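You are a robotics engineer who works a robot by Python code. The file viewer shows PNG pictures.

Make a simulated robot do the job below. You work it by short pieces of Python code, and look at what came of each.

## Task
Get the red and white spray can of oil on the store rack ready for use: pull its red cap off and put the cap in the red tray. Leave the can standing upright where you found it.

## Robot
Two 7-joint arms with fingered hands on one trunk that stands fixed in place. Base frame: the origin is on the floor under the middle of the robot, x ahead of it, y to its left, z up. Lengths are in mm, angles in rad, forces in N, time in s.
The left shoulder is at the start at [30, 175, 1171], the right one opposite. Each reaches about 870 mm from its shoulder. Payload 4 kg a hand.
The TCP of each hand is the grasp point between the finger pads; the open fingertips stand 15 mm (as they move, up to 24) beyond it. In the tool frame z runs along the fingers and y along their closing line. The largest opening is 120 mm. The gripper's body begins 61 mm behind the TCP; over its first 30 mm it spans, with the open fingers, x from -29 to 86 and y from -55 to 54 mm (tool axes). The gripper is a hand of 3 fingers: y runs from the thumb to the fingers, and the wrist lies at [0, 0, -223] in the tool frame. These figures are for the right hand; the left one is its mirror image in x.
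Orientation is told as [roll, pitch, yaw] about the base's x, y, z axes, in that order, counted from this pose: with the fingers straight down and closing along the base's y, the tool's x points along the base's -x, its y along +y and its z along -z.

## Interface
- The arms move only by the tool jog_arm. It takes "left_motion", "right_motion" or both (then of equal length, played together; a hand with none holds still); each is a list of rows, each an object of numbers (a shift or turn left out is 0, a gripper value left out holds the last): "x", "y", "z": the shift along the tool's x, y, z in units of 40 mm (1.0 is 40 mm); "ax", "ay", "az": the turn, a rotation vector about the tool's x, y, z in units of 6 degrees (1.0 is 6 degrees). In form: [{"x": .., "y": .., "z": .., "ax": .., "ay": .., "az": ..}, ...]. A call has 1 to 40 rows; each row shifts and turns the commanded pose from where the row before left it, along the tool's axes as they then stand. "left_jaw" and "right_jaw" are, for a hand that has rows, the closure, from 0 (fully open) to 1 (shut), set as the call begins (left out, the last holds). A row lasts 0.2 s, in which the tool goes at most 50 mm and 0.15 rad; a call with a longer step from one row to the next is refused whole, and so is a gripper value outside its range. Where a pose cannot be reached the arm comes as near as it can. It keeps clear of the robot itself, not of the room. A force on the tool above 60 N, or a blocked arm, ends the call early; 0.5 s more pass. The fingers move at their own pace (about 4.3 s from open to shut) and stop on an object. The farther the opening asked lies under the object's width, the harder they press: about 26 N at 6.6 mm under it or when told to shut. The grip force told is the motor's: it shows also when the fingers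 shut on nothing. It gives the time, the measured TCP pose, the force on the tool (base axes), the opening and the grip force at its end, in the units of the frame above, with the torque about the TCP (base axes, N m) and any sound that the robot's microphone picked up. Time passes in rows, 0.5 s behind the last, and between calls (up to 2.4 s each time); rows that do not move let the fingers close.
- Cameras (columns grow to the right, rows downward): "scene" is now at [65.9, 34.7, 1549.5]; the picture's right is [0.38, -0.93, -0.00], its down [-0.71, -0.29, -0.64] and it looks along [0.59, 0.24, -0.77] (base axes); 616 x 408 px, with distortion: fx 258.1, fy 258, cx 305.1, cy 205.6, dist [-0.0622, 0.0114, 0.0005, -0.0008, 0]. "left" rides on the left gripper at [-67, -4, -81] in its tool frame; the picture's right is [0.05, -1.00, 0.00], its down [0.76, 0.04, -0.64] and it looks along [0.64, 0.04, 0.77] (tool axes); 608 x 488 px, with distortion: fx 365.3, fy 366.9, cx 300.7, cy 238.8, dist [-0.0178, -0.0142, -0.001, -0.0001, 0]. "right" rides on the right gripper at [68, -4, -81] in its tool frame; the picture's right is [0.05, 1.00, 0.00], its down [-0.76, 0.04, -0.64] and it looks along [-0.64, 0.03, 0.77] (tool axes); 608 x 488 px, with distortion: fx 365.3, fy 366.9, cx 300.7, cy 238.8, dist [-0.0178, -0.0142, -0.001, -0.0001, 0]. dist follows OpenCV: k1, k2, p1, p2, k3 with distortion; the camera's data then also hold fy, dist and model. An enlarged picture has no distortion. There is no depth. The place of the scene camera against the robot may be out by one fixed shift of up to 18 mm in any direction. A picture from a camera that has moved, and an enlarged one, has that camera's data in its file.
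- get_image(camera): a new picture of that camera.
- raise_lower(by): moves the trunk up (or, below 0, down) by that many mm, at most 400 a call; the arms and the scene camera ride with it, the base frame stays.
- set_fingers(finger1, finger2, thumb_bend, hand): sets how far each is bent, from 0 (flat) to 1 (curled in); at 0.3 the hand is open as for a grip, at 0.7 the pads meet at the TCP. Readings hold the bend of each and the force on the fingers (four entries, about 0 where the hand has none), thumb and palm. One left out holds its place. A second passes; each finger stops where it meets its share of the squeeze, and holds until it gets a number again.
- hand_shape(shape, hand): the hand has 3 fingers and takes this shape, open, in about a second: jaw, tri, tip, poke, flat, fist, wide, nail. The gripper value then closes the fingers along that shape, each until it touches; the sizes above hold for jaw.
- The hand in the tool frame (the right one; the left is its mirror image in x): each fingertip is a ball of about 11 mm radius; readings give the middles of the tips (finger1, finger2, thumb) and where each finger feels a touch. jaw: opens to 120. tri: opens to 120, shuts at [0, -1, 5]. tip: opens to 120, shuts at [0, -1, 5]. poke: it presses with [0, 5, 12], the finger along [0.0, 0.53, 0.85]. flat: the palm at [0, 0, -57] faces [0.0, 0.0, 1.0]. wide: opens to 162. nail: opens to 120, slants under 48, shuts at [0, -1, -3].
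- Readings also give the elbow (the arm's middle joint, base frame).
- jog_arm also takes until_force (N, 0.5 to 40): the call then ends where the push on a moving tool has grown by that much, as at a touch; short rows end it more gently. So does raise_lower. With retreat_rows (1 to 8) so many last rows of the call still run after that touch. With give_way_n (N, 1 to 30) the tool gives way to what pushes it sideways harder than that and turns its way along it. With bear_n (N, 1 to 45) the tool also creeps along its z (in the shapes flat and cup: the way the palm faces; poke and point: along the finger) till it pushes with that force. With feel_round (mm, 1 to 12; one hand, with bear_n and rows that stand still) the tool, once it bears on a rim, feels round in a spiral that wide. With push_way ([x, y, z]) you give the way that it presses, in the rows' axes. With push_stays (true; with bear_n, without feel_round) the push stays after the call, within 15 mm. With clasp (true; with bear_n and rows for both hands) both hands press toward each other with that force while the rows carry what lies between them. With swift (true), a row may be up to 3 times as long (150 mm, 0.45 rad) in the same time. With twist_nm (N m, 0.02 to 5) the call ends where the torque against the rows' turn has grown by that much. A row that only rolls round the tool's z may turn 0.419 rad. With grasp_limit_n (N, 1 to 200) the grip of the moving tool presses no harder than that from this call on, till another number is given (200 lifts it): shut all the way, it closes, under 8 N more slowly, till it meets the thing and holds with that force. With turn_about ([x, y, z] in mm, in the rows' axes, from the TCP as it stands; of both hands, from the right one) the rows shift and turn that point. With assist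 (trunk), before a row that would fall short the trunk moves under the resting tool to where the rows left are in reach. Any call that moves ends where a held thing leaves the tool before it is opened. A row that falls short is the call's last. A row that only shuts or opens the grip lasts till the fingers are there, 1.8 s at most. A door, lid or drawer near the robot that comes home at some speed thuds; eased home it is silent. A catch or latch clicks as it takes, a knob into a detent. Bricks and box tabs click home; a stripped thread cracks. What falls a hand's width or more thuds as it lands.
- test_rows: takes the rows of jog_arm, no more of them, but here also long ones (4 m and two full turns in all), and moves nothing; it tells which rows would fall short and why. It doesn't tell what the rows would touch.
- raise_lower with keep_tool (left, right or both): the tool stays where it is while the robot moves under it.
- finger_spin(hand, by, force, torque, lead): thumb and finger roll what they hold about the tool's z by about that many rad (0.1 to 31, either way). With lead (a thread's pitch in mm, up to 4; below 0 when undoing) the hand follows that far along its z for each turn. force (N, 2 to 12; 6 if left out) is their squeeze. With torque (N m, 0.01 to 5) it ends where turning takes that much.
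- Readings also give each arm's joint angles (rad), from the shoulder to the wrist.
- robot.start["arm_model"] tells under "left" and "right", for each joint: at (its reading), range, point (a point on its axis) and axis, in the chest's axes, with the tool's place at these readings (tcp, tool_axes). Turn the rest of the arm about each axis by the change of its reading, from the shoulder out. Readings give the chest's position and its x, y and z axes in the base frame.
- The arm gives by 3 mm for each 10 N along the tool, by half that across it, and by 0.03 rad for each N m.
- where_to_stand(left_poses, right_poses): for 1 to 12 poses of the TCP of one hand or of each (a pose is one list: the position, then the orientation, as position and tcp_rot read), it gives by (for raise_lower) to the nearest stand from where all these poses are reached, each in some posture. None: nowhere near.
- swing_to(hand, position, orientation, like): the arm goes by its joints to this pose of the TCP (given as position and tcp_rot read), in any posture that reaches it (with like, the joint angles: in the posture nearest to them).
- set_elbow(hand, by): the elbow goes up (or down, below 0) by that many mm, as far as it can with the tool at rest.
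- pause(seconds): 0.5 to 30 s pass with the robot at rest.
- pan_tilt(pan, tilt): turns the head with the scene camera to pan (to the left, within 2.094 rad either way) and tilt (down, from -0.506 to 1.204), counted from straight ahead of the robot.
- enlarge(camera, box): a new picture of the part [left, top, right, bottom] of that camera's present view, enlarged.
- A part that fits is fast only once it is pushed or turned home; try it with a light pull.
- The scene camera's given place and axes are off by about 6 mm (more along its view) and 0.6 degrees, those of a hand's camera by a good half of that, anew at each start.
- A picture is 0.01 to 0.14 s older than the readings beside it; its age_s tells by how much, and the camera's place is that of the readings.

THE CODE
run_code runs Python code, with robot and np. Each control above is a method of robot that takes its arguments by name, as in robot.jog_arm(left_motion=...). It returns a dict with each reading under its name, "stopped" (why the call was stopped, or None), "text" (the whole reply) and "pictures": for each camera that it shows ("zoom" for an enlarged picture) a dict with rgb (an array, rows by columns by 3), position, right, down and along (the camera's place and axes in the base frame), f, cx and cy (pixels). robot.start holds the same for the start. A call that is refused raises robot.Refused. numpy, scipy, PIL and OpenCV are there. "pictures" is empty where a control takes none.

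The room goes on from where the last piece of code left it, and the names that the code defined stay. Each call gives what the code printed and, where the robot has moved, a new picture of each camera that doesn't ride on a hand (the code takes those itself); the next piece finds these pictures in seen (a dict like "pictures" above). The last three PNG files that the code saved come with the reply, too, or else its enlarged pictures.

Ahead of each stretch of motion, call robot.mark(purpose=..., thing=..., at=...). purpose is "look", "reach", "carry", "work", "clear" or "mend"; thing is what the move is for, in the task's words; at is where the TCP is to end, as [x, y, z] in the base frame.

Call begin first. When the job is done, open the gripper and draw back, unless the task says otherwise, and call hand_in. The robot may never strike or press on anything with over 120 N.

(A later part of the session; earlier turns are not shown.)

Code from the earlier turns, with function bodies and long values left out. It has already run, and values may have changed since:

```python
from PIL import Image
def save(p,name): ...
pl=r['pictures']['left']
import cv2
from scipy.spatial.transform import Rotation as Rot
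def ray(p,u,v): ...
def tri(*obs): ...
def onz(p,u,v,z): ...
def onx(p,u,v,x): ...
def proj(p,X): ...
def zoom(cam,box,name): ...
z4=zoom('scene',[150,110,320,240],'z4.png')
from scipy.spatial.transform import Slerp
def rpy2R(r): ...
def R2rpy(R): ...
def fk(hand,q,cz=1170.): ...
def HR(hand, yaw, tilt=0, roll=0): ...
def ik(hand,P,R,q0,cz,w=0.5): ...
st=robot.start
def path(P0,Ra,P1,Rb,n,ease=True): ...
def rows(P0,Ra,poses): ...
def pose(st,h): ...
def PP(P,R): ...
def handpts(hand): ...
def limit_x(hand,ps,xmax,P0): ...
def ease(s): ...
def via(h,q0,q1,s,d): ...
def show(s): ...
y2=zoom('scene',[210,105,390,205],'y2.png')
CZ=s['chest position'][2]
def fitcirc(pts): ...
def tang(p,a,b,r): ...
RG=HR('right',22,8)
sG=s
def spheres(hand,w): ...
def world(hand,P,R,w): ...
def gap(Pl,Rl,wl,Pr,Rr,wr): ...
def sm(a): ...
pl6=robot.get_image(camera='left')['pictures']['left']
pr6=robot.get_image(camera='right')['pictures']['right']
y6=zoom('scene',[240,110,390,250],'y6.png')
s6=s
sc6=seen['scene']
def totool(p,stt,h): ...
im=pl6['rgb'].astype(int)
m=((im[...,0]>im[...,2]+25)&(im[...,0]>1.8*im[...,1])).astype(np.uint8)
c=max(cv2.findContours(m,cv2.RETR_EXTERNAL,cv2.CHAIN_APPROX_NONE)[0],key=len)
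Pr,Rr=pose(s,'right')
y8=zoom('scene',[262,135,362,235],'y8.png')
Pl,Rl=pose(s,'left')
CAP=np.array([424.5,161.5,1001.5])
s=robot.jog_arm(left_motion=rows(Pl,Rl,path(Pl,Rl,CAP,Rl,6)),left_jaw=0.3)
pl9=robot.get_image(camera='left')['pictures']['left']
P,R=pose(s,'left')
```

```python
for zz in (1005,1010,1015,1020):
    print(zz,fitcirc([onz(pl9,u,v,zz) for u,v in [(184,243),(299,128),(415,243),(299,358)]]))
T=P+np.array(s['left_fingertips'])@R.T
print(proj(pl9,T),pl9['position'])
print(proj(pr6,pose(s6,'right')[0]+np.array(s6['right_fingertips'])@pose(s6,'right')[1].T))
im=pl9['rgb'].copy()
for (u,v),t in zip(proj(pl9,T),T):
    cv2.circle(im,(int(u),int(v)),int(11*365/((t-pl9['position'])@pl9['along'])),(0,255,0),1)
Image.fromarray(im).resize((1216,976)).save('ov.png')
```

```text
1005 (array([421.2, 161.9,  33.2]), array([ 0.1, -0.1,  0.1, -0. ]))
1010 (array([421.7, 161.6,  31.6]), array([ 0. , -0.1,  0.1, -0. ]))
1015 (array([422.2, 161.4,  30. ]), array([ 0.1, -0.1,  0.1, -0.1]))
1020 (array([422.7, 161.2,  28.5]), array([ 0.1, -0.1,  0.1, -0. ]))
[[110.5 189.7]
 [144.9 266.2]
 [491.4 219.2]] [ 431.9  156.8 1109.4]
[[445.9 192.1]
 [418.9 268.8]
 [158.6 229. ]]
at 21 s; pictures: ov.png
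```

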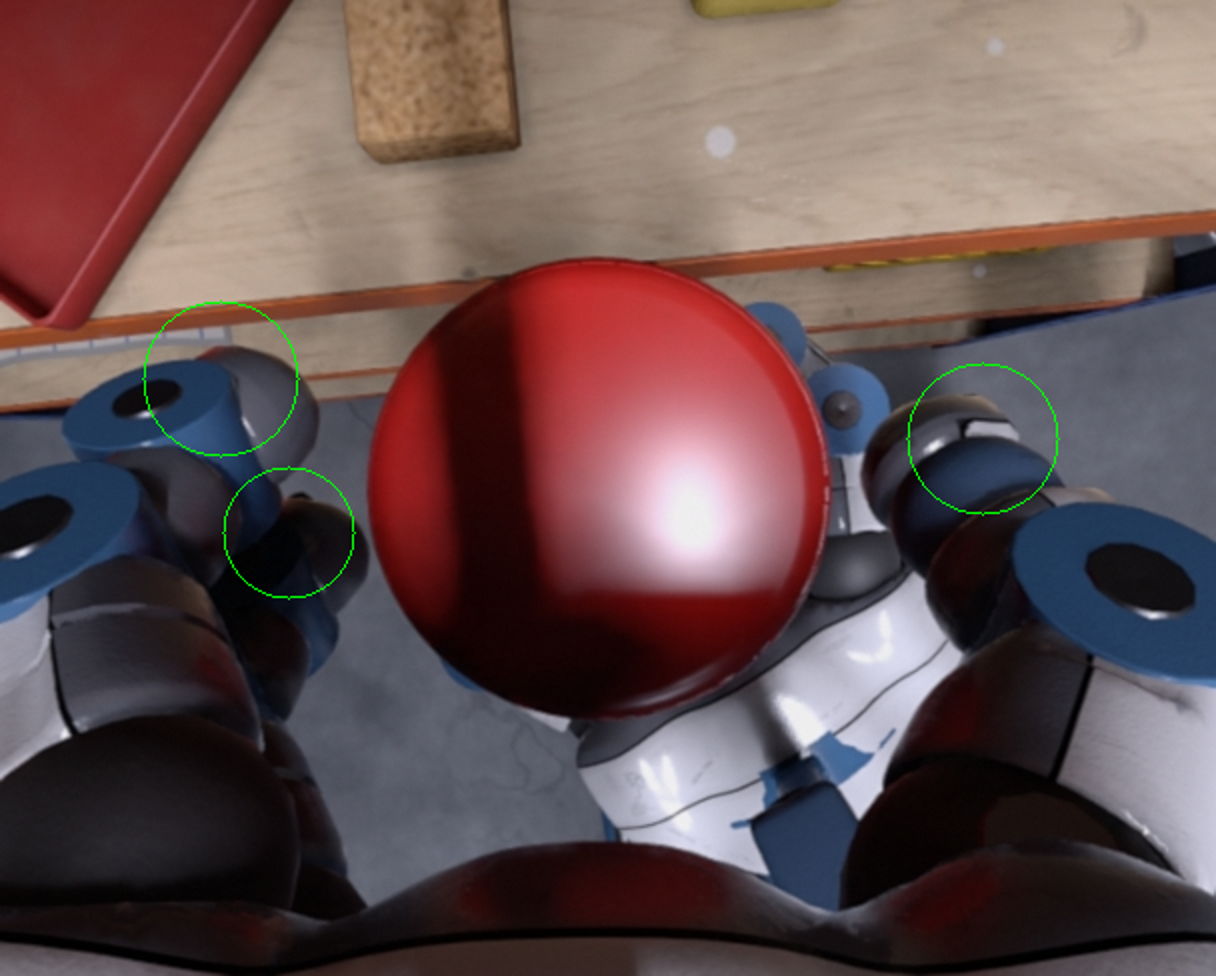

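```python
Pl,Rl=pose(s,'left')
s=robot.jog_arm(left_motion=rows(Pl,Rl,[(Pl+[0,1.0,-5],Rl)])+[{}]*5,left_jaw=1.0);show(s)
sC=s
pl10=robot.get_image(camera='left')['pictures']['left'];save(pl10,'l10.png')
pr10=robot.get_image(camera='right')['pictures']['right'];save(pr10,'r10.png')
y10=zoom('scene',[262,135,362,235],'y10.png')
P,R=pose(s,'left');print(P+np.array(s['left_fingertips'])@R.T)
print([None if t is None else P+R@np.array(t) for t in s.get('left_touch',[])])
```

```text
t 23.1 stopped None chest [0.6, 0.2, 957.1]
left [424.3 160.7 999. ] z [ 0.577 -0.023 -0.817] x [-0.816  0.037 -0.577] F [-0.8, -0.2, -0.1] T [0.01, -0.01, 0.0] w 59.2 g 25.5 
   q [0.079, -0.127, 0.358, 2.227, -0.707, 0.607, 2.208] elb [22.3, 277.2, 1273.4] ff [3.1, 3.3, 0.0, 0.1, 6.6, 0.0] tips [[-14.7, 36.4, 5.1], [14.5, 38.0, 5.3], [0.1, -45.2, 3.0]]
right [428.4 161.5 907.5] z [ 0.876  0.461 -0.14 ] x [0.127 0.06  0.99 ] F [0.8, 0.1, -2.8] T [-0.04, -0.06, 0.01] w 58.6 g 26.2 
   q [-0.045, 1.058, 0.822, 2.363, 0.276, -1.515, 0.585] elb [328.7, -184.0, 1102.4] ff [12.2, 12.4, 0.0, 0.1, 25.3, 0.1] tips [[14.9, 38.8, 5.0], [-15.1, 39.5, 4.8], [-0.4, -41.1, 2.9]]
left_mean force [-0.13, -0.05, -0.04]
left_touch [[-13.3, 29.1, 3.8], [14.1, 29.0, 5.8], [-0.6, -35.2, 3.2]]
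right_mean force [-0.12, 0.05, -2.7]
right_touch [[15.0, 32.4, 3.0], [-16.4, 32.9, 3.0], [0.2, -32.6, 1.9]]
left joints allow a turn about the tool's z of [5.236, -0.873]
[[ 440.809  196.409 1003.405]
 [ 417.168  199.075  986.398]
 [ 423.993  115.477  996.381]]
[array([ 438.602,  189.197, 1003.641]), array([417.393, 190.058, 986.199]), array([425.112, 125.438, 996.646])]
at 23 s; pictures: scene, l10.png, r10.png, y10.png
```

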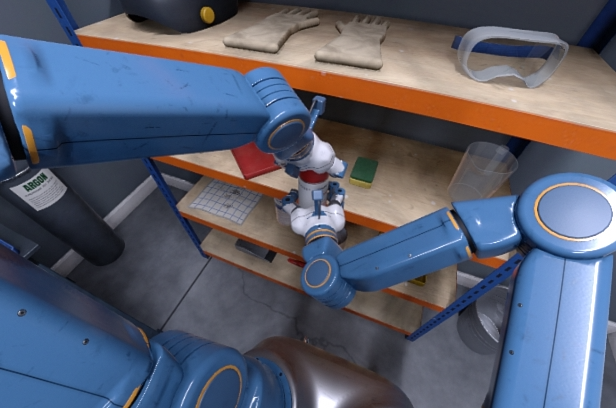

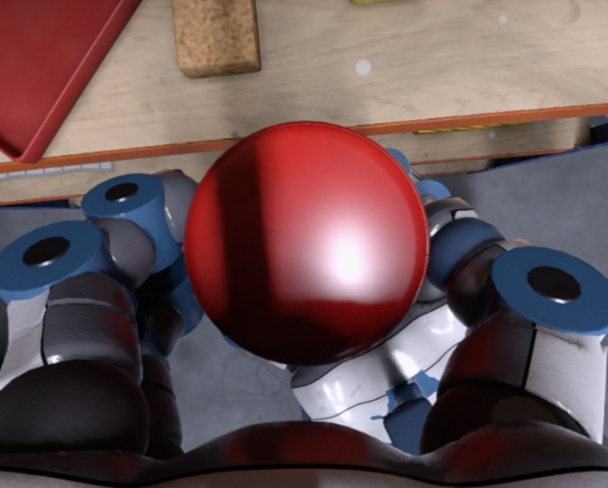

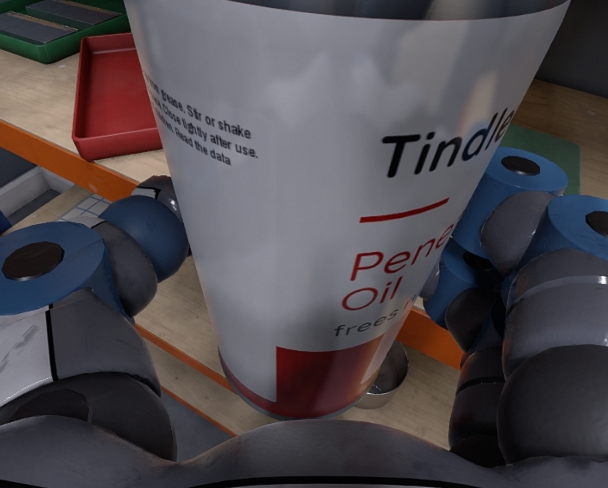

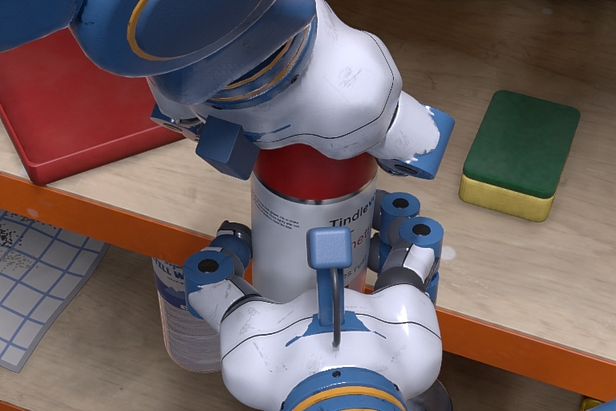

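```python
g=robot.get_image(camera='left');print(g.get('left_finger forces'),g.get('time_s'),g.get('left_gripper_width'))
ff=g.get('left_finger forces')
assert ff is None or ff[4]>15
robot.mark(purpose='work',thing='red cap',at=[424,161,1055])
Pl,Rl=pose(s,'left')
s=robot.jog_arm(left_motion=rows(Pl,Rl,[(Pl+[0,0,d],Rl) for d in (2,5,8,11,14,17)]),until_force=38);show(s)
pr11=robot.get_image(camera='right')['pictures']['right'];save(pr11,'r11.png')
pl11=robot.get_image(camera='left')['pictures']['left'];save(pl11,'l11.png')
y11=zoom('scene',[262,125,362,225],'y11.png')
```

```text
None None None
t 24.6 stopped None chest [0.6, 0.2, 957.1]
left [ 422.4  159.5 1015.4] z [ 0.579 -0.025 -0.815] x [-0.814  0.038 -0.579] F [0.1, -0.3, -0.5] T [0.04, -0.02, 0.02] w 55.5 g 26.2 
   q [0.063, -0.143, 0.36, 2.19, -0.661, 0.653, 2.168] elb [13.5, 275.3, 1277.9] ff [13.0, 13.5, 0.1, 0.1, 27.2, 0.0] tips [[-16.3, 36.3, 5.2], [15.9, 36.9, 4.6], [-0.8, -42.4, 2.3]]
right [428.6 161.4 907.5] z [ 0.876  0.461 -0.14 ] x [0.126 0.061 0.99 ] F [-0.1, -0.4, -2.9] T [0.0, -0.03, -0.01] w 58.6 g 25.9 
   q [-0.045, 1.058, 0.822, 2.363, 0.276, -1.513, 0.585] elb [328.7, -184.0, 1102.4] ff [13.0, 12.4, 0.0, 0.1, 25.6, 0.1] tips [[14.9, 38.8, 5.0], [-15.1, 39.5, 4.8], [-0.4, -41.1, 2.9]]
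left_touch [[-13.8, 29.1, 3.1], [12.9, 29.9, 5.5], [0.8, -33.1, 2.9]]
right_touch [[14.5, 31.3, 3.5], [-16.0, 33.1, 3.2], [-0.2, -32.3, 2.4]]
left joints allow a turn about the tool's z of [5.236, -0.873]
heard pop
at 25 s; pictures: scene, r11.png, l11.png, y11.png
```

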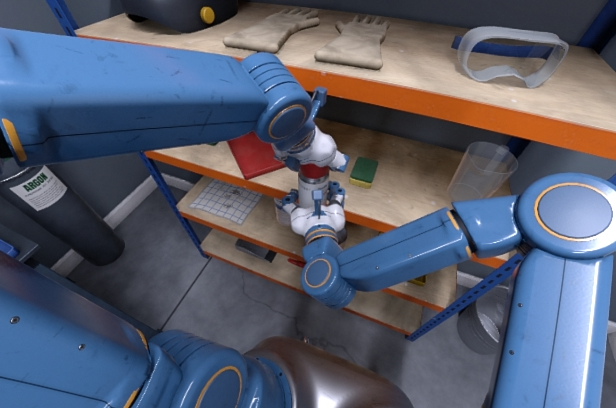

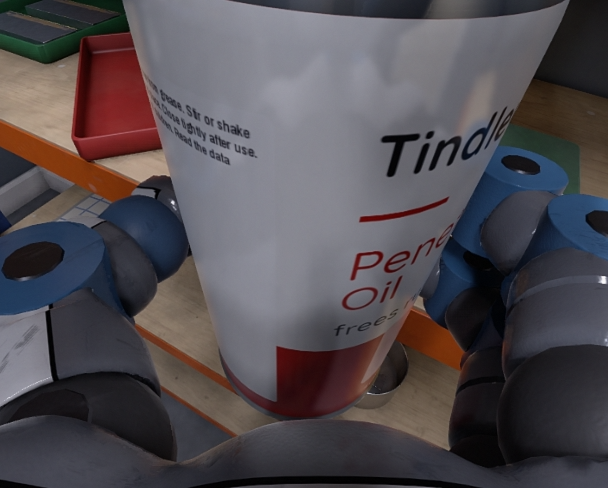

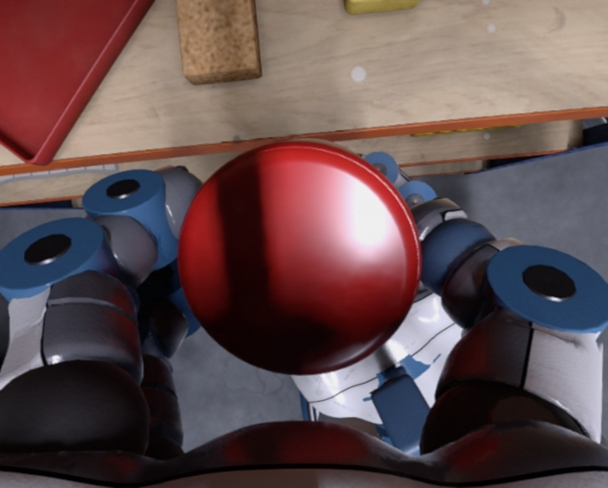

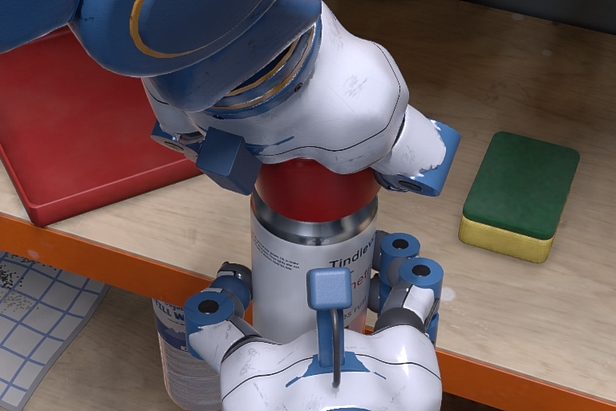

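```python
print('tray near corner',onz(pl6,78,127,820),onz(y2,122,279,818),'others',[onz(y2,u,v,818) for u,v in[(54,141),(226,95),(315,212)]])
Pl,Rl=pose(s,'left');Pr,Rr=pose(s,'right');ql=np.array(s['left_joint angles'])
def bez(C,t):
    C=[np.array(c,float) for c in C]
    while len(C)>1: C=[a*(1-t)+b*t for a,b in zip(C,C[1:])]
    return C[0]
def resample(pts,fr):
    pts=np.array(pts);L=np.r_[0,np.cumsum(np.linalg.norm(np.diff(pts,axis=0),axis=1))]
    return [np.array([np.interp(f*L[-1],L,pts[:,k]) for k in range(3)]) for f in fr],L[-1]
HT=np.array([608,412,848.]);RT=HR('left',12,57)
top=Pl+[0,0,40]
curve=[Pl]+[bez([top,top+[0,0,14],top+[0,30,14]],t) for t in np.linspace(0,1,10)]+[bez([top+[0,30,14],top+[0,150,14],[415,380,880],[540,405,872],HT+[-25,-3,22],HT],t) for t in np.linspace(0,1,80)[1:]]
N=22
pts,L=resample(curve,[0.35*i/N+0.65*sm(i/N) for i in range(1,N+1)])
sll=Slerp([0,1],Rot.from_matrix([Rl,RT]))
psl=[(p,sll(sm((i-3)/(N-4))).as_matrix()) for i,p in enumerate(pts)]
def beam(A,r): return (np.hypot(np.maximum(498-A[:,0],0),np.maximum(np.maximum(1104-A[:,2],A[:,2]-1147),0))-r).min().round()
q=ql
for p,r in psl:
    A,ra=world('left',p,r,58);q,e=ik('left',p,r,q,CZ);J=fk('left',q,CZ)[2]
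    FA=np.array([J[5]+(J[4]-J[5])*t for t in np.linspace(0,1,8)])
    print(p.round(),'gap',gap(p,r,58,Pr,Rr,60)[0],'beam',beam(A,ra),beam(FA,45),q.round(2))
rl_=rows(Pl,Rl,psl);print(L,max(40*np.linalg.norm([a['x'],a['y'],a['z']]) for a in rl_))
print(robot.test_rows(left_motion=rl_)['text'])
```

```text
tray near corner [487.6 382.7 820. ] [501.8 399.9 818. ] others [array([649.4, 565.9, 818. ]), array([788.6, 442.7, 818. ]), array([646.1, 281. , 818. ])]
[ 422.  160. 1025.] gap 34.7 beam 47.0 168.0 [ 0.06 -0.15  0.36  2.17 -0.64  0.68  2.15]
[ 422.  160. 1038.] gap 43.7 beam 47.0 172.0 [ 0.04 -0.16  0.36  2.14 -0.61  0.72  2.12]
[ 422.  160. 1055.] gap 55.1 beam 51.0 178.0 [ 0.03 -0.17  0.36  2.09 -0.58  0.77  2.09]
[ 422.  172. 1068.] gap 63.5 beam 55.0 183.0 [ 0.03 -0.19  0.33  2.05 -0.54  0.8   2.01]
[ 422.  193. 1069.] gap 68.1 beam 54.0 184.0 [ 0.04 -0.21  0.27  2.05 -0.5   0.79  1.92]
[ 422.  217. 1065.] gap 74.3 beam 56.0 182.0 [ 0.05 -0.22  0.21  2.05 -0.46  0.77  1.84]
[ 423.  241. 1056.] gap 82.1 beam 51.0 178.0 [ 0.06 -0.23  0.15  2.06 -0.44  0.74  1.76]
[ 424.  264. 1042.] gap 91.0 beam 45.0 171.0 [ 0.08 -0.22  0.09  2.08 -0.42  0.7   1.7 ]
[ 427.  285. 1024.] gap 99.3 beam 41.0 162.0 [ 0.1  -0.21  0.03  2.09 -0.41  0.64  1.64]
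[ 432.  305. 1003.] gap 92.2 beam 35.0 152.0 [ 0.12 -0.17 -0.02  2.1  -0.4   0.58  1.6 ]
[439. 324. 982.] gap 90.9 beam 28.0 141.0 [ 0.15 -0.12 -0.07  2.11 -0.38  0.51  1.56]
[449. 341. 960.] gap 96.2 beam 25.0 129.0 [ 0.17 -0.06 -0.1   2.1  -0.37  0.45  1.52]
[462. 356. 939.] gap 103.3 beam 32.0 116.0 [ 0.2   0.01 -0.13  2.07 -0.35  0.39  1.49]
[478. 370. 920.] gap 113.2 beam 46.0 99.0 [ 0.22  0.09 -0.14  2.03 -0.33  0.35  1.48]
[496. 381. 903.] gap 124.3 beam 63.0 81.0 [ 0.24  0.17 -0.15  1.97 -0.32  0.32  1.48]
[516. 391. 890.] gap 132.6 beam 54.0 63.0 [ 0.25  0.24 -0.15  1.9  -0.31  0.31  1.48]
[536. 398. 879.] gap 143.4 beam 37.0 47.0 [ 0.25  0.32 -0.16  1.83 -0.3   0.31  1.5 ]
[555. 403. 871.] gap 155.1 beam 24.0 34.0 [ 0.25  0.38 -0.16  1.75 -0.3   0.32  1.51]
[573. 407. 865.] gap 166.5 beam 14.0 24.0 [ 0.25  0.44 -0.16  1.68 -0.29  0.34  1.53]
[588. 410. 859.] gap 171.7 beam 10.0 20.0 [ 0.24  0.49 -0.17  1.61 -0.29  0.36  1.54]
[600. 411. 854.] gap 172.3 beam 11.0 16.0 [ 0.24  0.53 -0.17  1.56 -0.28  0.37  1.55]
[608. 412. 848.] gap 172.2 beam 15.0 16.0 [ 0.25  0.56 -0.16  1.53 -0.28  0.37  1.55]
487.5735835172539 29.29215716160304
every row is in reach
left fingertips at the last pose, as now bent (base frame): [[617.0, 452.0, 852.0], [591.0, 446.0, 835.0], [619.0, 372.0, 845.0]]
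at 25 s; pictures: scene
```

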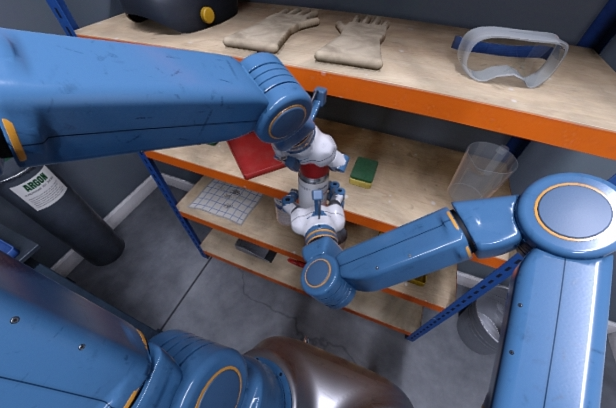

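```python
HT=np.array([594,403,842.]);RT=HR('left',12,57)
curve=[Pl]+[bez([top,top+[0,0,14],top+[0,30,14]],t) for t in np.linspace(0,1,10)]+[bez([top+[0,30,14],top+[0,150,14],[405,375,872],[530,398,866],HT+[-25,-3,20],HT],t) for t in np.linspace(0,1,80)[1:]]
N=20
pts,L=resample(curve,[0.35*i/N+0.65*sm(i/N) for i in range(1,N+1)])
sll=Slerp([0,1],Rot.from_matrix([Rl,RT]))
psl=[(p,sll(sm((i-3)/(N-4))).as_matrix()) for i,p in enumerate(pts)]
cl=[beam(*world('left',p,r,58)) for p,r in psl];print(cl,[p.round() for p,r in psl])
assert min(cl)>=18
robot.mark(purpose='carry',thing='red cap',at=[594,403,824])
s=robot.jog_arm(left_motion=rows(Pl,Rl,psl));show(s)
pl12=robot.get_image(camera='left')['pictures']['left'];save(pl12,'l12.png')
x12=zoom('right',[0,0,200,160],'x12.png')
y12=zoom('scene',[200,100,350,200],'y12.png')
```

```text
[np.float64(47.0), np.float64(48.0), np.float64(53.0), np.float64(54.0), np.float64(55.0), np.float64(54.0), np.float64(48.0), np.float64(44.0), np.float64(40.0), np.float64(33.0), np.float64(32.0), np.float64(41.0), np.float64(56.0), np.float64(73.0), np.float64(59.0), np.float64(43.0), np.float64(31.0), np.float64(23.0), np.float64(21.0), np.float64(23.0)] [array([ 422.,  160., 1026.]), array([ 422.,  160., 1041.]), array([ 422.,  160., 1059.]), array([ 422.,  179., 1069.]), array([ 422.,  204., 1068.]), array([ 422.,  230., 1061.]), array([ 422.,  255., 1046.]), array([ 424.,  278., 1027.]), array([ 428.,  300., 1005.]), array([434., 320., 981.]), array([443., 337., 957.]), array([456., 353., 933.]), array([473., 367., 911.]), array([492., 378., 893.]), array([513., 387., 879.]), array([534., 393., 868.]), array([554., 398., 860.]), array([572., 400., 854.]), array([585., 402., 848.]), array([594., 403., 842.])]
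t 29.1 stopped None chest [0.7, 0.2, 957.1]
left [595.4 403.1 841.2] z [ 0.529  0.113 -0.841] x [-0.823 -0.174 -0.541] F [-0.3, 0.7, -0.1] T [0.0, 0.0, -0.01] w 55.6 g 26.6 
   q [0.223, 0.531, -0.185, 1.606, -0.298, 0.332, 1.573] elb [222.0, 312.3, 1193.8] ff [14.5, 15.2, 0.0, 0.0, 27.4, 0.1] tips [[-16.3, 36.3, 5.2], [15.7, 37.1, 5.0], [-0.8, -42.4, 2.3]]
right [428.6 161.5 907.6] z [ 0.876  0.462 -0.14 ] x [0.126 0.061 0.99 ] F [-0.7, -0.8, -2.7] T [-0.01, 0.01, 0.0] w 58.6 g 26.7 
   q [-0.045, 1.056, 0.822, 2.363, 0.276, -1.513, 0.585] elb [328.7, -184.0, 1102.4] ff [12.9, 12.4, 0.0, 0.0, 25.5, 0.1] tips [[14.9, 38.8, 5.0], [-15.1, 39.5, 4.8], [-0.4, -41.1, 2.9]]
left_touch [[-14.0, 29.8, 3.0], [13.7, 29.8, 6.0], [1.6, -33.5, 3.4]]
right_touch [[15.5, 32.0, 2.7], [-16.4, 32.9, 3.0], [-0.4, -32.2, 2.1]]
left joints allow a turn about the tool's z of [5.236, -2.443]
at 29 s; pictures: scene, l12.png, x12.png, y12.png
```

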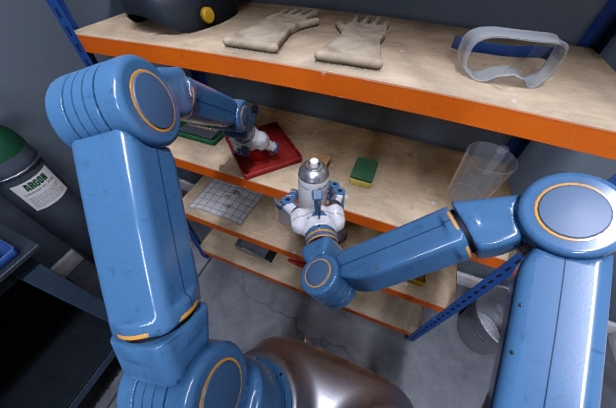

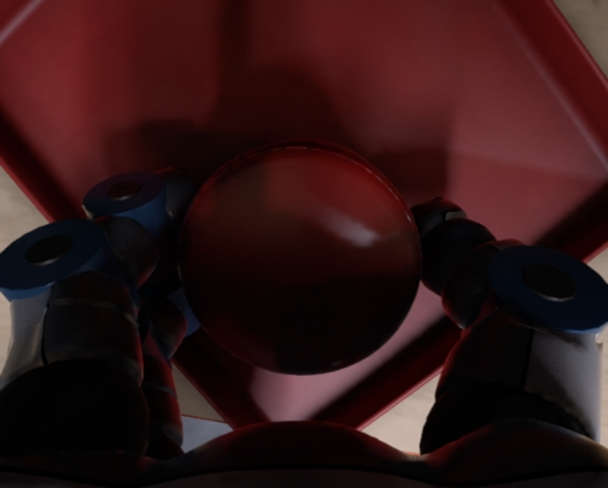

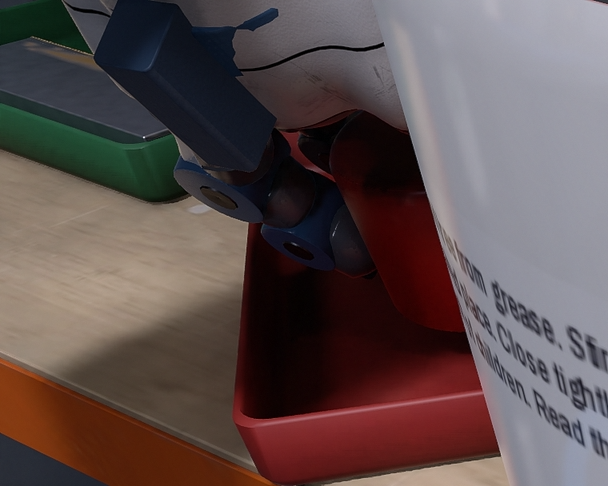

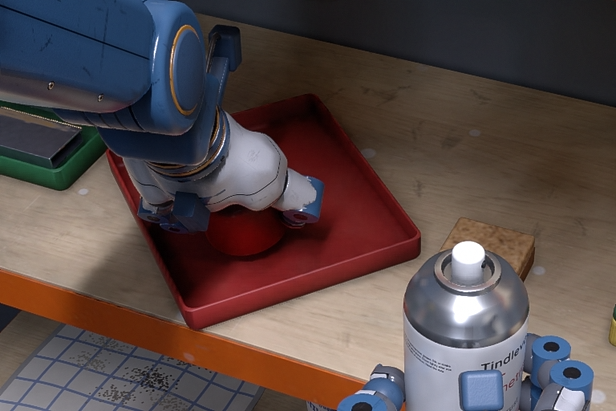

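```python
Pl,Rl=pose(s,'left')
ps=[(Pl+d,Rl) for d in ([4,-3,-4],[8,-6,-8],[9,-7,-11],[9,-7,-13.5],[9,-7,-16],[9,-7,-18],[9,-7,-20],[9,-7,-22],[9,-7,-24])]
s=robot.jog_arm(left_motion=rows(Pl,Rl,ps),until_force=3);show(s)
pl13=robot.get_image(camera='left')['pictures']['left'];save(pl13,'l13.png')
x13=zoom('right',[0,0,200,160],'x13.png')
y13=zoom('scene',[215,115,305,180],'y13.png')
```

```text
t 30.9 stopped stopped in row 6 (left hand): the force on the tool changed by as much as was asked; the commanded pose now lies on the row's line, as far along as the tool got chest [0.7, 0.2, 957.1]
left [604.5 396.  828.8] z [ 0.529  0.114 -0.841] x [-0.823 -0.173 -0.541] F [0.6, 0.1, 1.5] T [-0.02, 0.06, -0.03] w 55.6 g 25.9 
   q [0.199, 0.572, -0.206, 1.587, -0.298, 0.312, 1.595] elb [233.8, 310.2, 1186.2] ff [14.7, 15.9, 0.1, 0.0, 27.2, 0.1] tips [[-16.3, 36.3, 5.2], [14.5, 35.8, 4.6], [-0.8, -42.4, 2.3]]
right [428.6 161.4 907.6] z [ 0.876  0.461 -0.14 ] x [0.126 0.061 0.99 ] F [0.1, -0.9, -3.3] T [0.0, -0.02, -0.02] w 58.6 g 26.3 
   q [-0.045, 1.056, 0.822, 2.363, 0.276, -1.513, 0.585] elb [328.7, -184.0, 1102.4] ff [12.9, 12.4, 0.0, 0.0, 25.6, 0.1] tips [[14.9, 38.8, 5.0], [-15.1, 39.5, 4.8], [-0.4, -41.1, 2.9]]
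left_touch [[-13.5, 29.0, 3.2], [12.5, 30.4, 5.8], [1.5, -32.9, 3.4]]
right_touch [[15.0, 31.7, 3.0], [-16.8, 33.3, 3.3], [0.1, -31.8, 2.2]]
left joints allow a turn about the tool's z of [5.236, -2.443]
stopped in row 6 (left hand) the force on the tool changed by as much as was asked; the commanded pose now lies on the row's line, as far along as the tool got
at 31 s; pictures: scene, l13.png, x13.png, y13.png
```

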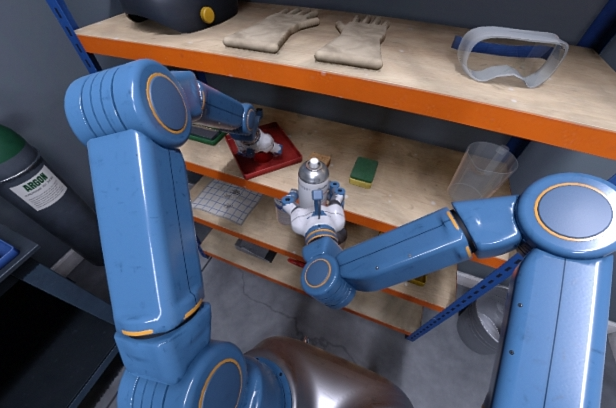

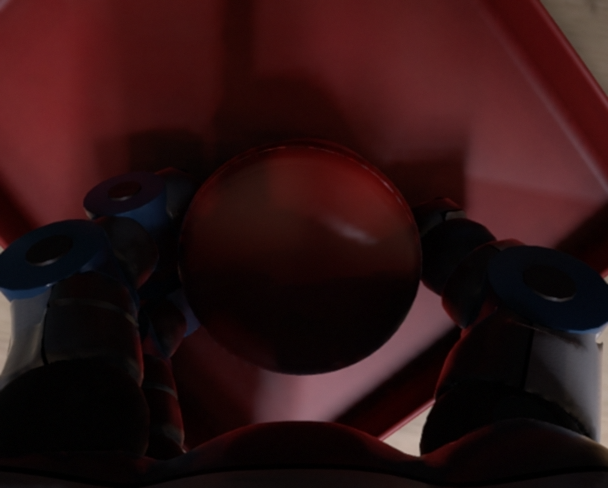

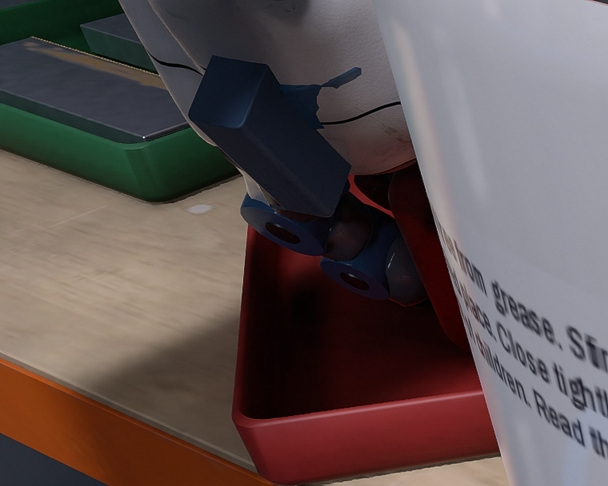

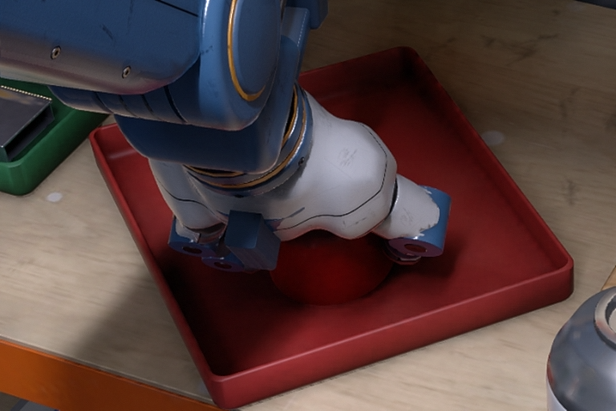

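```python
Pl,Rl=pose(s,'left')
OUT=np.array([425,385,895.])
robot.mark(purpose='clear',thing='red cap',at=[float(v) for v in OUT])
curve=[bez([Pl,Pl+[-22,-4,30],[535,383,868],OUT],t) for t in np.linspace(0,1,60)]
N=9
pts,L=resample(curve,[0.35*i/N+0.65*sm(i/N) for i in range(1,N+1)])
psl=[(p,Rl) for p in pts]
cl=[beam(*world('left',p,r,88)) for p,r in psl];print(cl,[p.round() for p,r in psl])
assert min(cl)>=15
s=robot.jog_arm(left_motion=[{}],left_jaw=0.28);print(s['left_gripper_width'],s['left_finger forces'],s.get('heard'))
assert s['left_gripper_width']>78
s=robot.jog_arm(left_motion=rows(Pl,Rl,psl));show(s)
y14=zoom('scene',[215,115,305,180],'y14.png')
pr14=robot.get_image(camera='right')['pictures']['right'];save(pr14,'r14.png')
```

```text
[np.float64(26.0), np.float64(21.0), np.float64(26.0), np.float64(41.0), np.float64(63.0), np.float64(85.0), np.float64(83.0), np.float64(85.0), np.float64(88.0)] [array([597., 395., 838.]), array([581., 392., 849.]), array([559., 389., 859.]), array([533., 387., 868.]), array([506., 386., 875.]), array([479., 385., 882.]), array([455., 385., 888.]), array([437., 385., 892.]), array([425., 385., 895.])]
88.2 [0.0, 0.1, 0.0, 0.0, 0.0, 0.0] None
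t 34.6 stopped None chest [0.5, 0.2, 957.1]
left [423.9 385.2 892.5] z [ 0.531  0.115 -0.84 ] x [-0.822 -0.173 -0.543] F [0.2, -0.3, 0.4] T [0.01, -0.04, 0.06] w 87.2 g 0.0 
   q [0.035, 0.002, -0.41, 2.199, -0.515, 0.26, 1.682] elb [65.4, 304.5, 1264.0] ff [0.1, 0.0, 0.1, 0.0, 0.0, 0.0] tips [[-14.8, 53.5, 5.0], [15.7, 53.9, 4.7], [-0.4, -55.0, 3.4]]
right [428.4 161.5 907.7] z [ 0.876  0.462 -0.14 ] x [0.126 0.061 0.99 ] F [-0.2, 0.2, -3.2] T [0.01, 0.02, 0.02] w 58.6 g 26.9 
   q [-0.045, 1.056, 0.822, 2.363, 0.276, -1.513, 0.585] elb [328.7, -184.0, 1102.4] ff [13.0, 12.4, 0.0, 0.0, 25.5, 0.0] tips [[14.9, 38.8, 5.0], [-15.1, 39.5, 4.8], [-0.4, -41.1, 2.9]]
right_touch [[14.9, 31.8, 3.6], [-16.2, 32.4, 3.3], [0.2, -32.9, 1.3]]
left joints allow a turn about the tool's z of [4.712, -1.222]
at 35 s; pictures: scene, y14.png, r14.png
```

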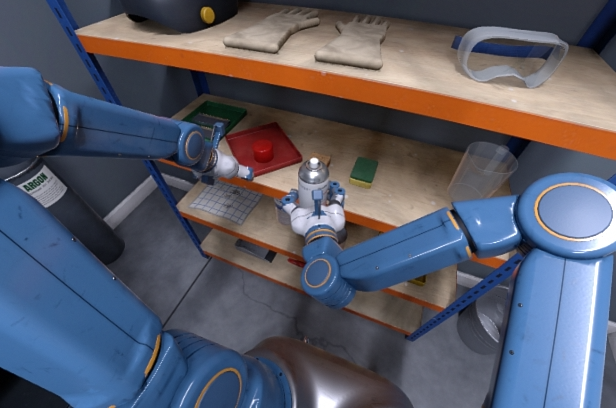

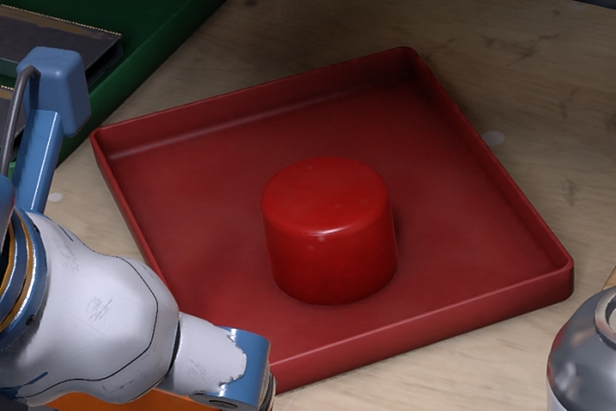

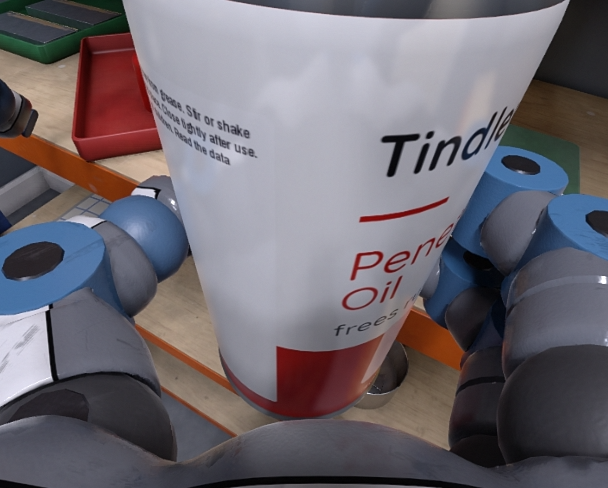

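```python
Pr,Rr=pose(s,'right');PG,RGm=pose(sG,'right')
H=PG+[0,0,9]
N=17;slr=Slerp([0,1],Rot.from_matrix([Rr,RG]));psr=[]
for i in range(1,N+1):
    a=sm(i/(N-0.5));p=Pr+(H-Pr)*a
    p[2]=Pr[2]+3*sm(i/4)+(H[2]-Pr[2]-3)*sm((i-12)/5);p[1]=H[1]+(Pr[1]-H[1])*(1-a)**2
    psr.append((p,slr(a).as_matrix()))
print([p.round() for p,r in psr])
t=robot.test_rows(right_motion=rows(Pr,Rr,psr+[(PG-[0,0,5],RG)]));print(t['text'])
assert 'every row is in reach' in t['text']
robot.mark(purpose='carry',thing='spray can',at=[float(v) for v in PG])
s=robot.jog_arm(right_motion=rows(Pr,Rr,psr));show(s)
assert not s['stopped']
Pr,Rr=pose(s,'right')
s=robot.jog_arm(right_motion=rows(Pr,Rr,[(Pr-[0,0,d],Rr) for d in (2.5,4.5,6,7.5,9,10.5,12,13.5)]),until_force=3);show(s)
pr15=robot.get_image(camera='right')['pictures']['right'];save(pr15,'r15.png')
y15=zoom('scene',[305,85,415,160],'y15.png')
```

```text
[array([433., 161., 908.]), array([444., 160., 909.]), array([463., 158., 910.]), array([486., 155., 911.]), array([514., 153., 911.]), array([546., 150., 911.]), array([580., 147., 911.]), array([615., 145., 911.]), array([651., 143., 911.]), array([685., 141., 911.]), array([718., 140., 911.]), array([748., 139., 911.]), array([774., 139., 906.]), array([795., 139., 895.]), array([811., 139., 882.]), array([819., 139., 871.]), array([820., 139., 867.])]
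every row is in reach
right fingertips at the last pose, as now bent (base frame): [[842.0, 105.0, 867.0], [838.0, 103.0, 837.0], [808.0, 178.0, 852.0]]
t 38.3 stopped None chest [0.9, 0.1, 956.8]
left [425.5 385.7 892.7] z [ 0.529  0.114 -0.841] x [-0.823 -0.173 -0.541] F [-0.7, -0.5, 0.1] T [-0.04, 0.0, 0.04] w 87.2 g 0.0 
   q [0.035, 0.003, -0.41, 2.197, -0.511, 0.264, 1.681] elb [64.9, 301.9, 1264.4] ff [0.0, 0.1, 0.0, 0.0, 0.0, 0.0] tips [[-14.8, 53.5, 5.0], [15.7, 53.9, 4.7], [-0.4, -55.0, 3.4]]
right [822.  139.7 868.3] z [ 0.916  0.374 -0.144] x [0.134 0.054 0.99 ] F [0.0, 0.1, -3.0] T [-0.01, 0.01, 0.01] w 58.6 g 25.9 
   q [-0.148, 1.557, 0.653, 0.588, 0.145, -0.265, 0.428] elb [353.9, -100.6, 960.1] ff [12.8, 12.4, 0.1, 0.0, 25.5, 0.0] tips [[14.9, 38.8, 5.0], [-15.1, 39.5, 4.8], [-0.4, -41.1, 2.9]]
right_touch [[15.1, 33.0, 3.3], [-15.5, 33.0, 3.6], [-0.1, -31.9, 2.1]]
right joints allow a turn about the tool's z of [4.363, -6.283]
t 40.2 stopped stopped in row 7 (right hand): the force on the tool changed by as much as was asked; the commanded pose now lies on the row's line, as far along as the tool got chest [0.6, 0.2, 956.8]
left [425.2 385.7 892.7] z [ 0.529  0.114 -0.841] x [-0.823 -0.173 -0.541] F [0.3, -0.1, -0.2] T [-0.02, -0.03, 0.01] w 87.2 g 0.0 
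   q [0.035, 0.003, -0.41, 2.197, -0.511, 0.264, 1.681] elb [64.9, 301.9, 1264.4] ff [0.0, 0.1, 0.0, 0.0, 0.0, 0.0] tips [[-14.8, 53.5, 5.0], [15.7, 53.9, 4.7], [-0.4, -55.0, 3.4]]
right [819.9 139.7 858. ] z [ 0.916  0.375 -0.145] x [0.135 0.053 0.989] F [-0.4, -1.2, -1.3] T [0.02, 0.08, -0.01] w 58.6 g 26.1 
   q [-0.143, 1.576, 0.672, 0.581, 0.105, -0.269, 0.445] elb [360.2, -98.4, 948.4] ff [12.5, 12.7, 0.0, 0.1, 25.4, 0.1] tips [[14.9, 38.8, 5.0], [-15.1, 39.5, 4.8], [-0.4, -41.1, 2.9]]
right_touch [[14.8, 33.1, 3.3], [-15.0, 33.5, 3.2], [0.3, -32.3, 1.7]]
right joints allow a turn about the tool's z of [4.363, -6.283]
stopped in row 7 (right hand) the force on the tool changed by as much as was asked; the commanded pose now lies on the row's line, as far along as the tool got
at 40 s; pictures: scene, r15.png, y15.png
```

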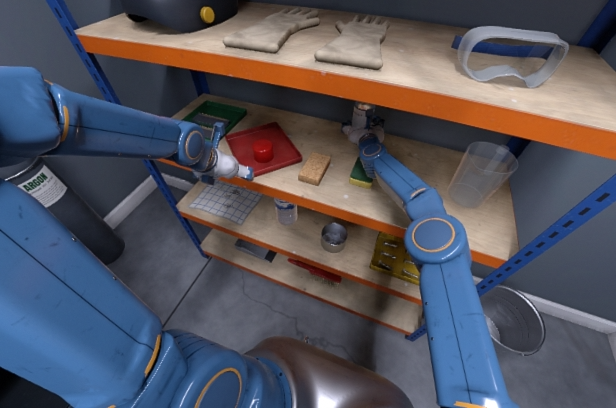

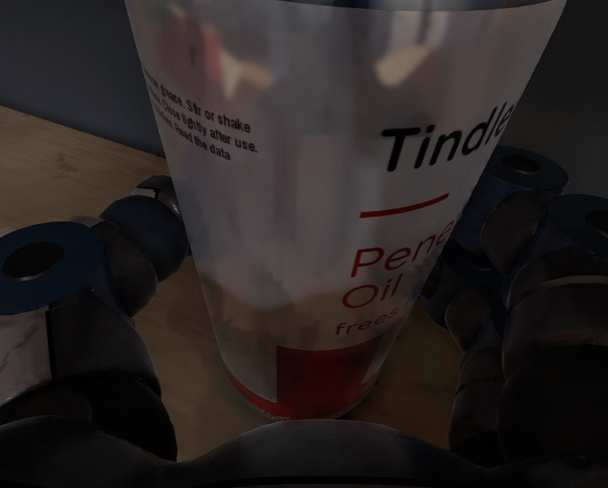

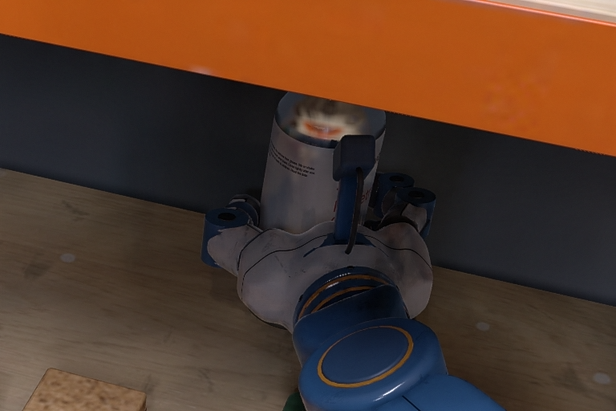

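```python
Pr,Rr=pose(s,'right')
END=np.array([490,45,925.])
curve=[bez([Pr,[655,72,912],END],t) for t in np.linspace(0,1,60)]
N=13
pts,L=resample(curve,[0.3*i/N+0.7*sm(i/N) for i in range(1,N+1)])
rr_=rows(Pr,Rr,[(p,Rr) for p in pts])
t=robot.test_rows(right_motion=rr_);print(t['text']);assert 'every row is in reach' in t['text']
robot.mark(purpose='clear',thing='spray can',at=[float(v) for v in END])
s=robot.jog_arm(right_motion=[{}],right_jaw=0.2);print(s['right_gripper_width'],s['right_finger forces'],s.get('heard'))
assert s['right_gripper_width']>85
s=robot.jog_arm(right_motion=rr_,right_jaw=0.0);show(s)
pr16=robot.get_image(camera='right')['pictures']['right'];save(pr16,'r16.png')
y16=zoom('scene',[305,85,415,160],'y16.png')
y17=zoom('scene',[210,105,390,205],'y17.png')
```

```text
every row is in reach
right fingertips at the last pose, as now bent (base frame): [[511.0, 11.0, 937.0], [508.0, 9.0, 907.0], [478.0, 84.0, 922.0]]
96.1 [0.0, 0.0, 0.0, 0.0, 0.1, 0.1] None
t 44.8 stopped None chest [0.6, 0.1, 956.9]
left [425.1 385.7 892.8] z [ 0.531  0.115 -0.84 ] x [-0.822 -0.173 -0.543] F [0.8, 0.5, -0.1] T [0.03, 0.0, -0.02] w 87.2 g 0.0 
   q [0.035, 0.003, -0.41, 2.197, -0.511, 0.262, 1.681] elb [64.9, 301.9, 1264.4] ff [0.1, 0.1, 0.0, 0.0, 0.0, 0.0] tips [[-14.8, 53.5, 5.0], [15.7, 53.9, 4.7], [-0.4, -55.0, 3.4]]
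right [491.4  44.1 924. ] z [ 0.916  0.374 -0.144] x [0.134 0.054 0.99 ] F [0.1, 0.1, 0.3] T [0.0, -0.01, 0.03] w 119.8 g 0.1 
   q [0.302, 0.84, 0.853, 2.433, 0.182, -1.299, 0.613] elb [288.5, -292.2, 1131.4] ff [0.0, 0.1, 0.0, 0.1, 0.0, 0.0] tips [[15.5, 70.0, 5.0], [-14.7, 70.9, 5.2], [0.5, -72.6, 3.2]]
right joints allow a turn about the tool's z of [3.665, -5.411]
at 45 s; pictures: scene, r16.png, y16.png, y17.png
```

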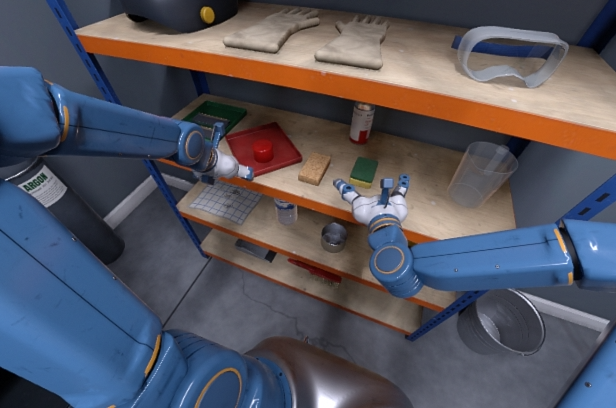

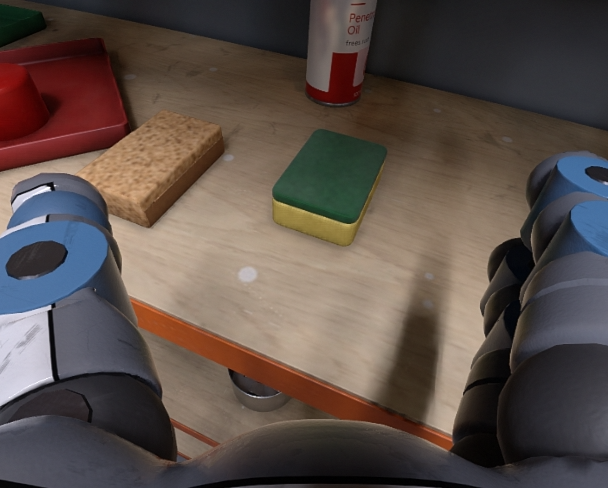

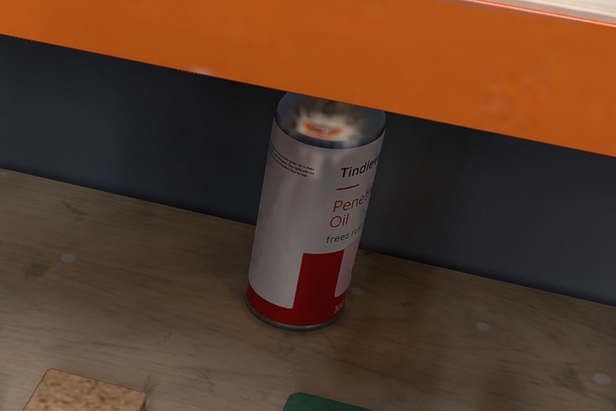

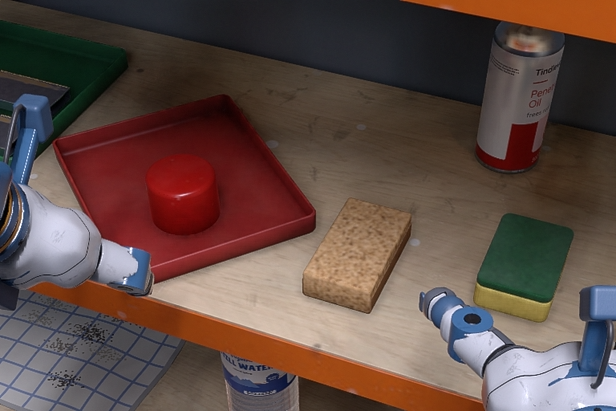

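Request:
hand_in()

```text
Handed in.
```

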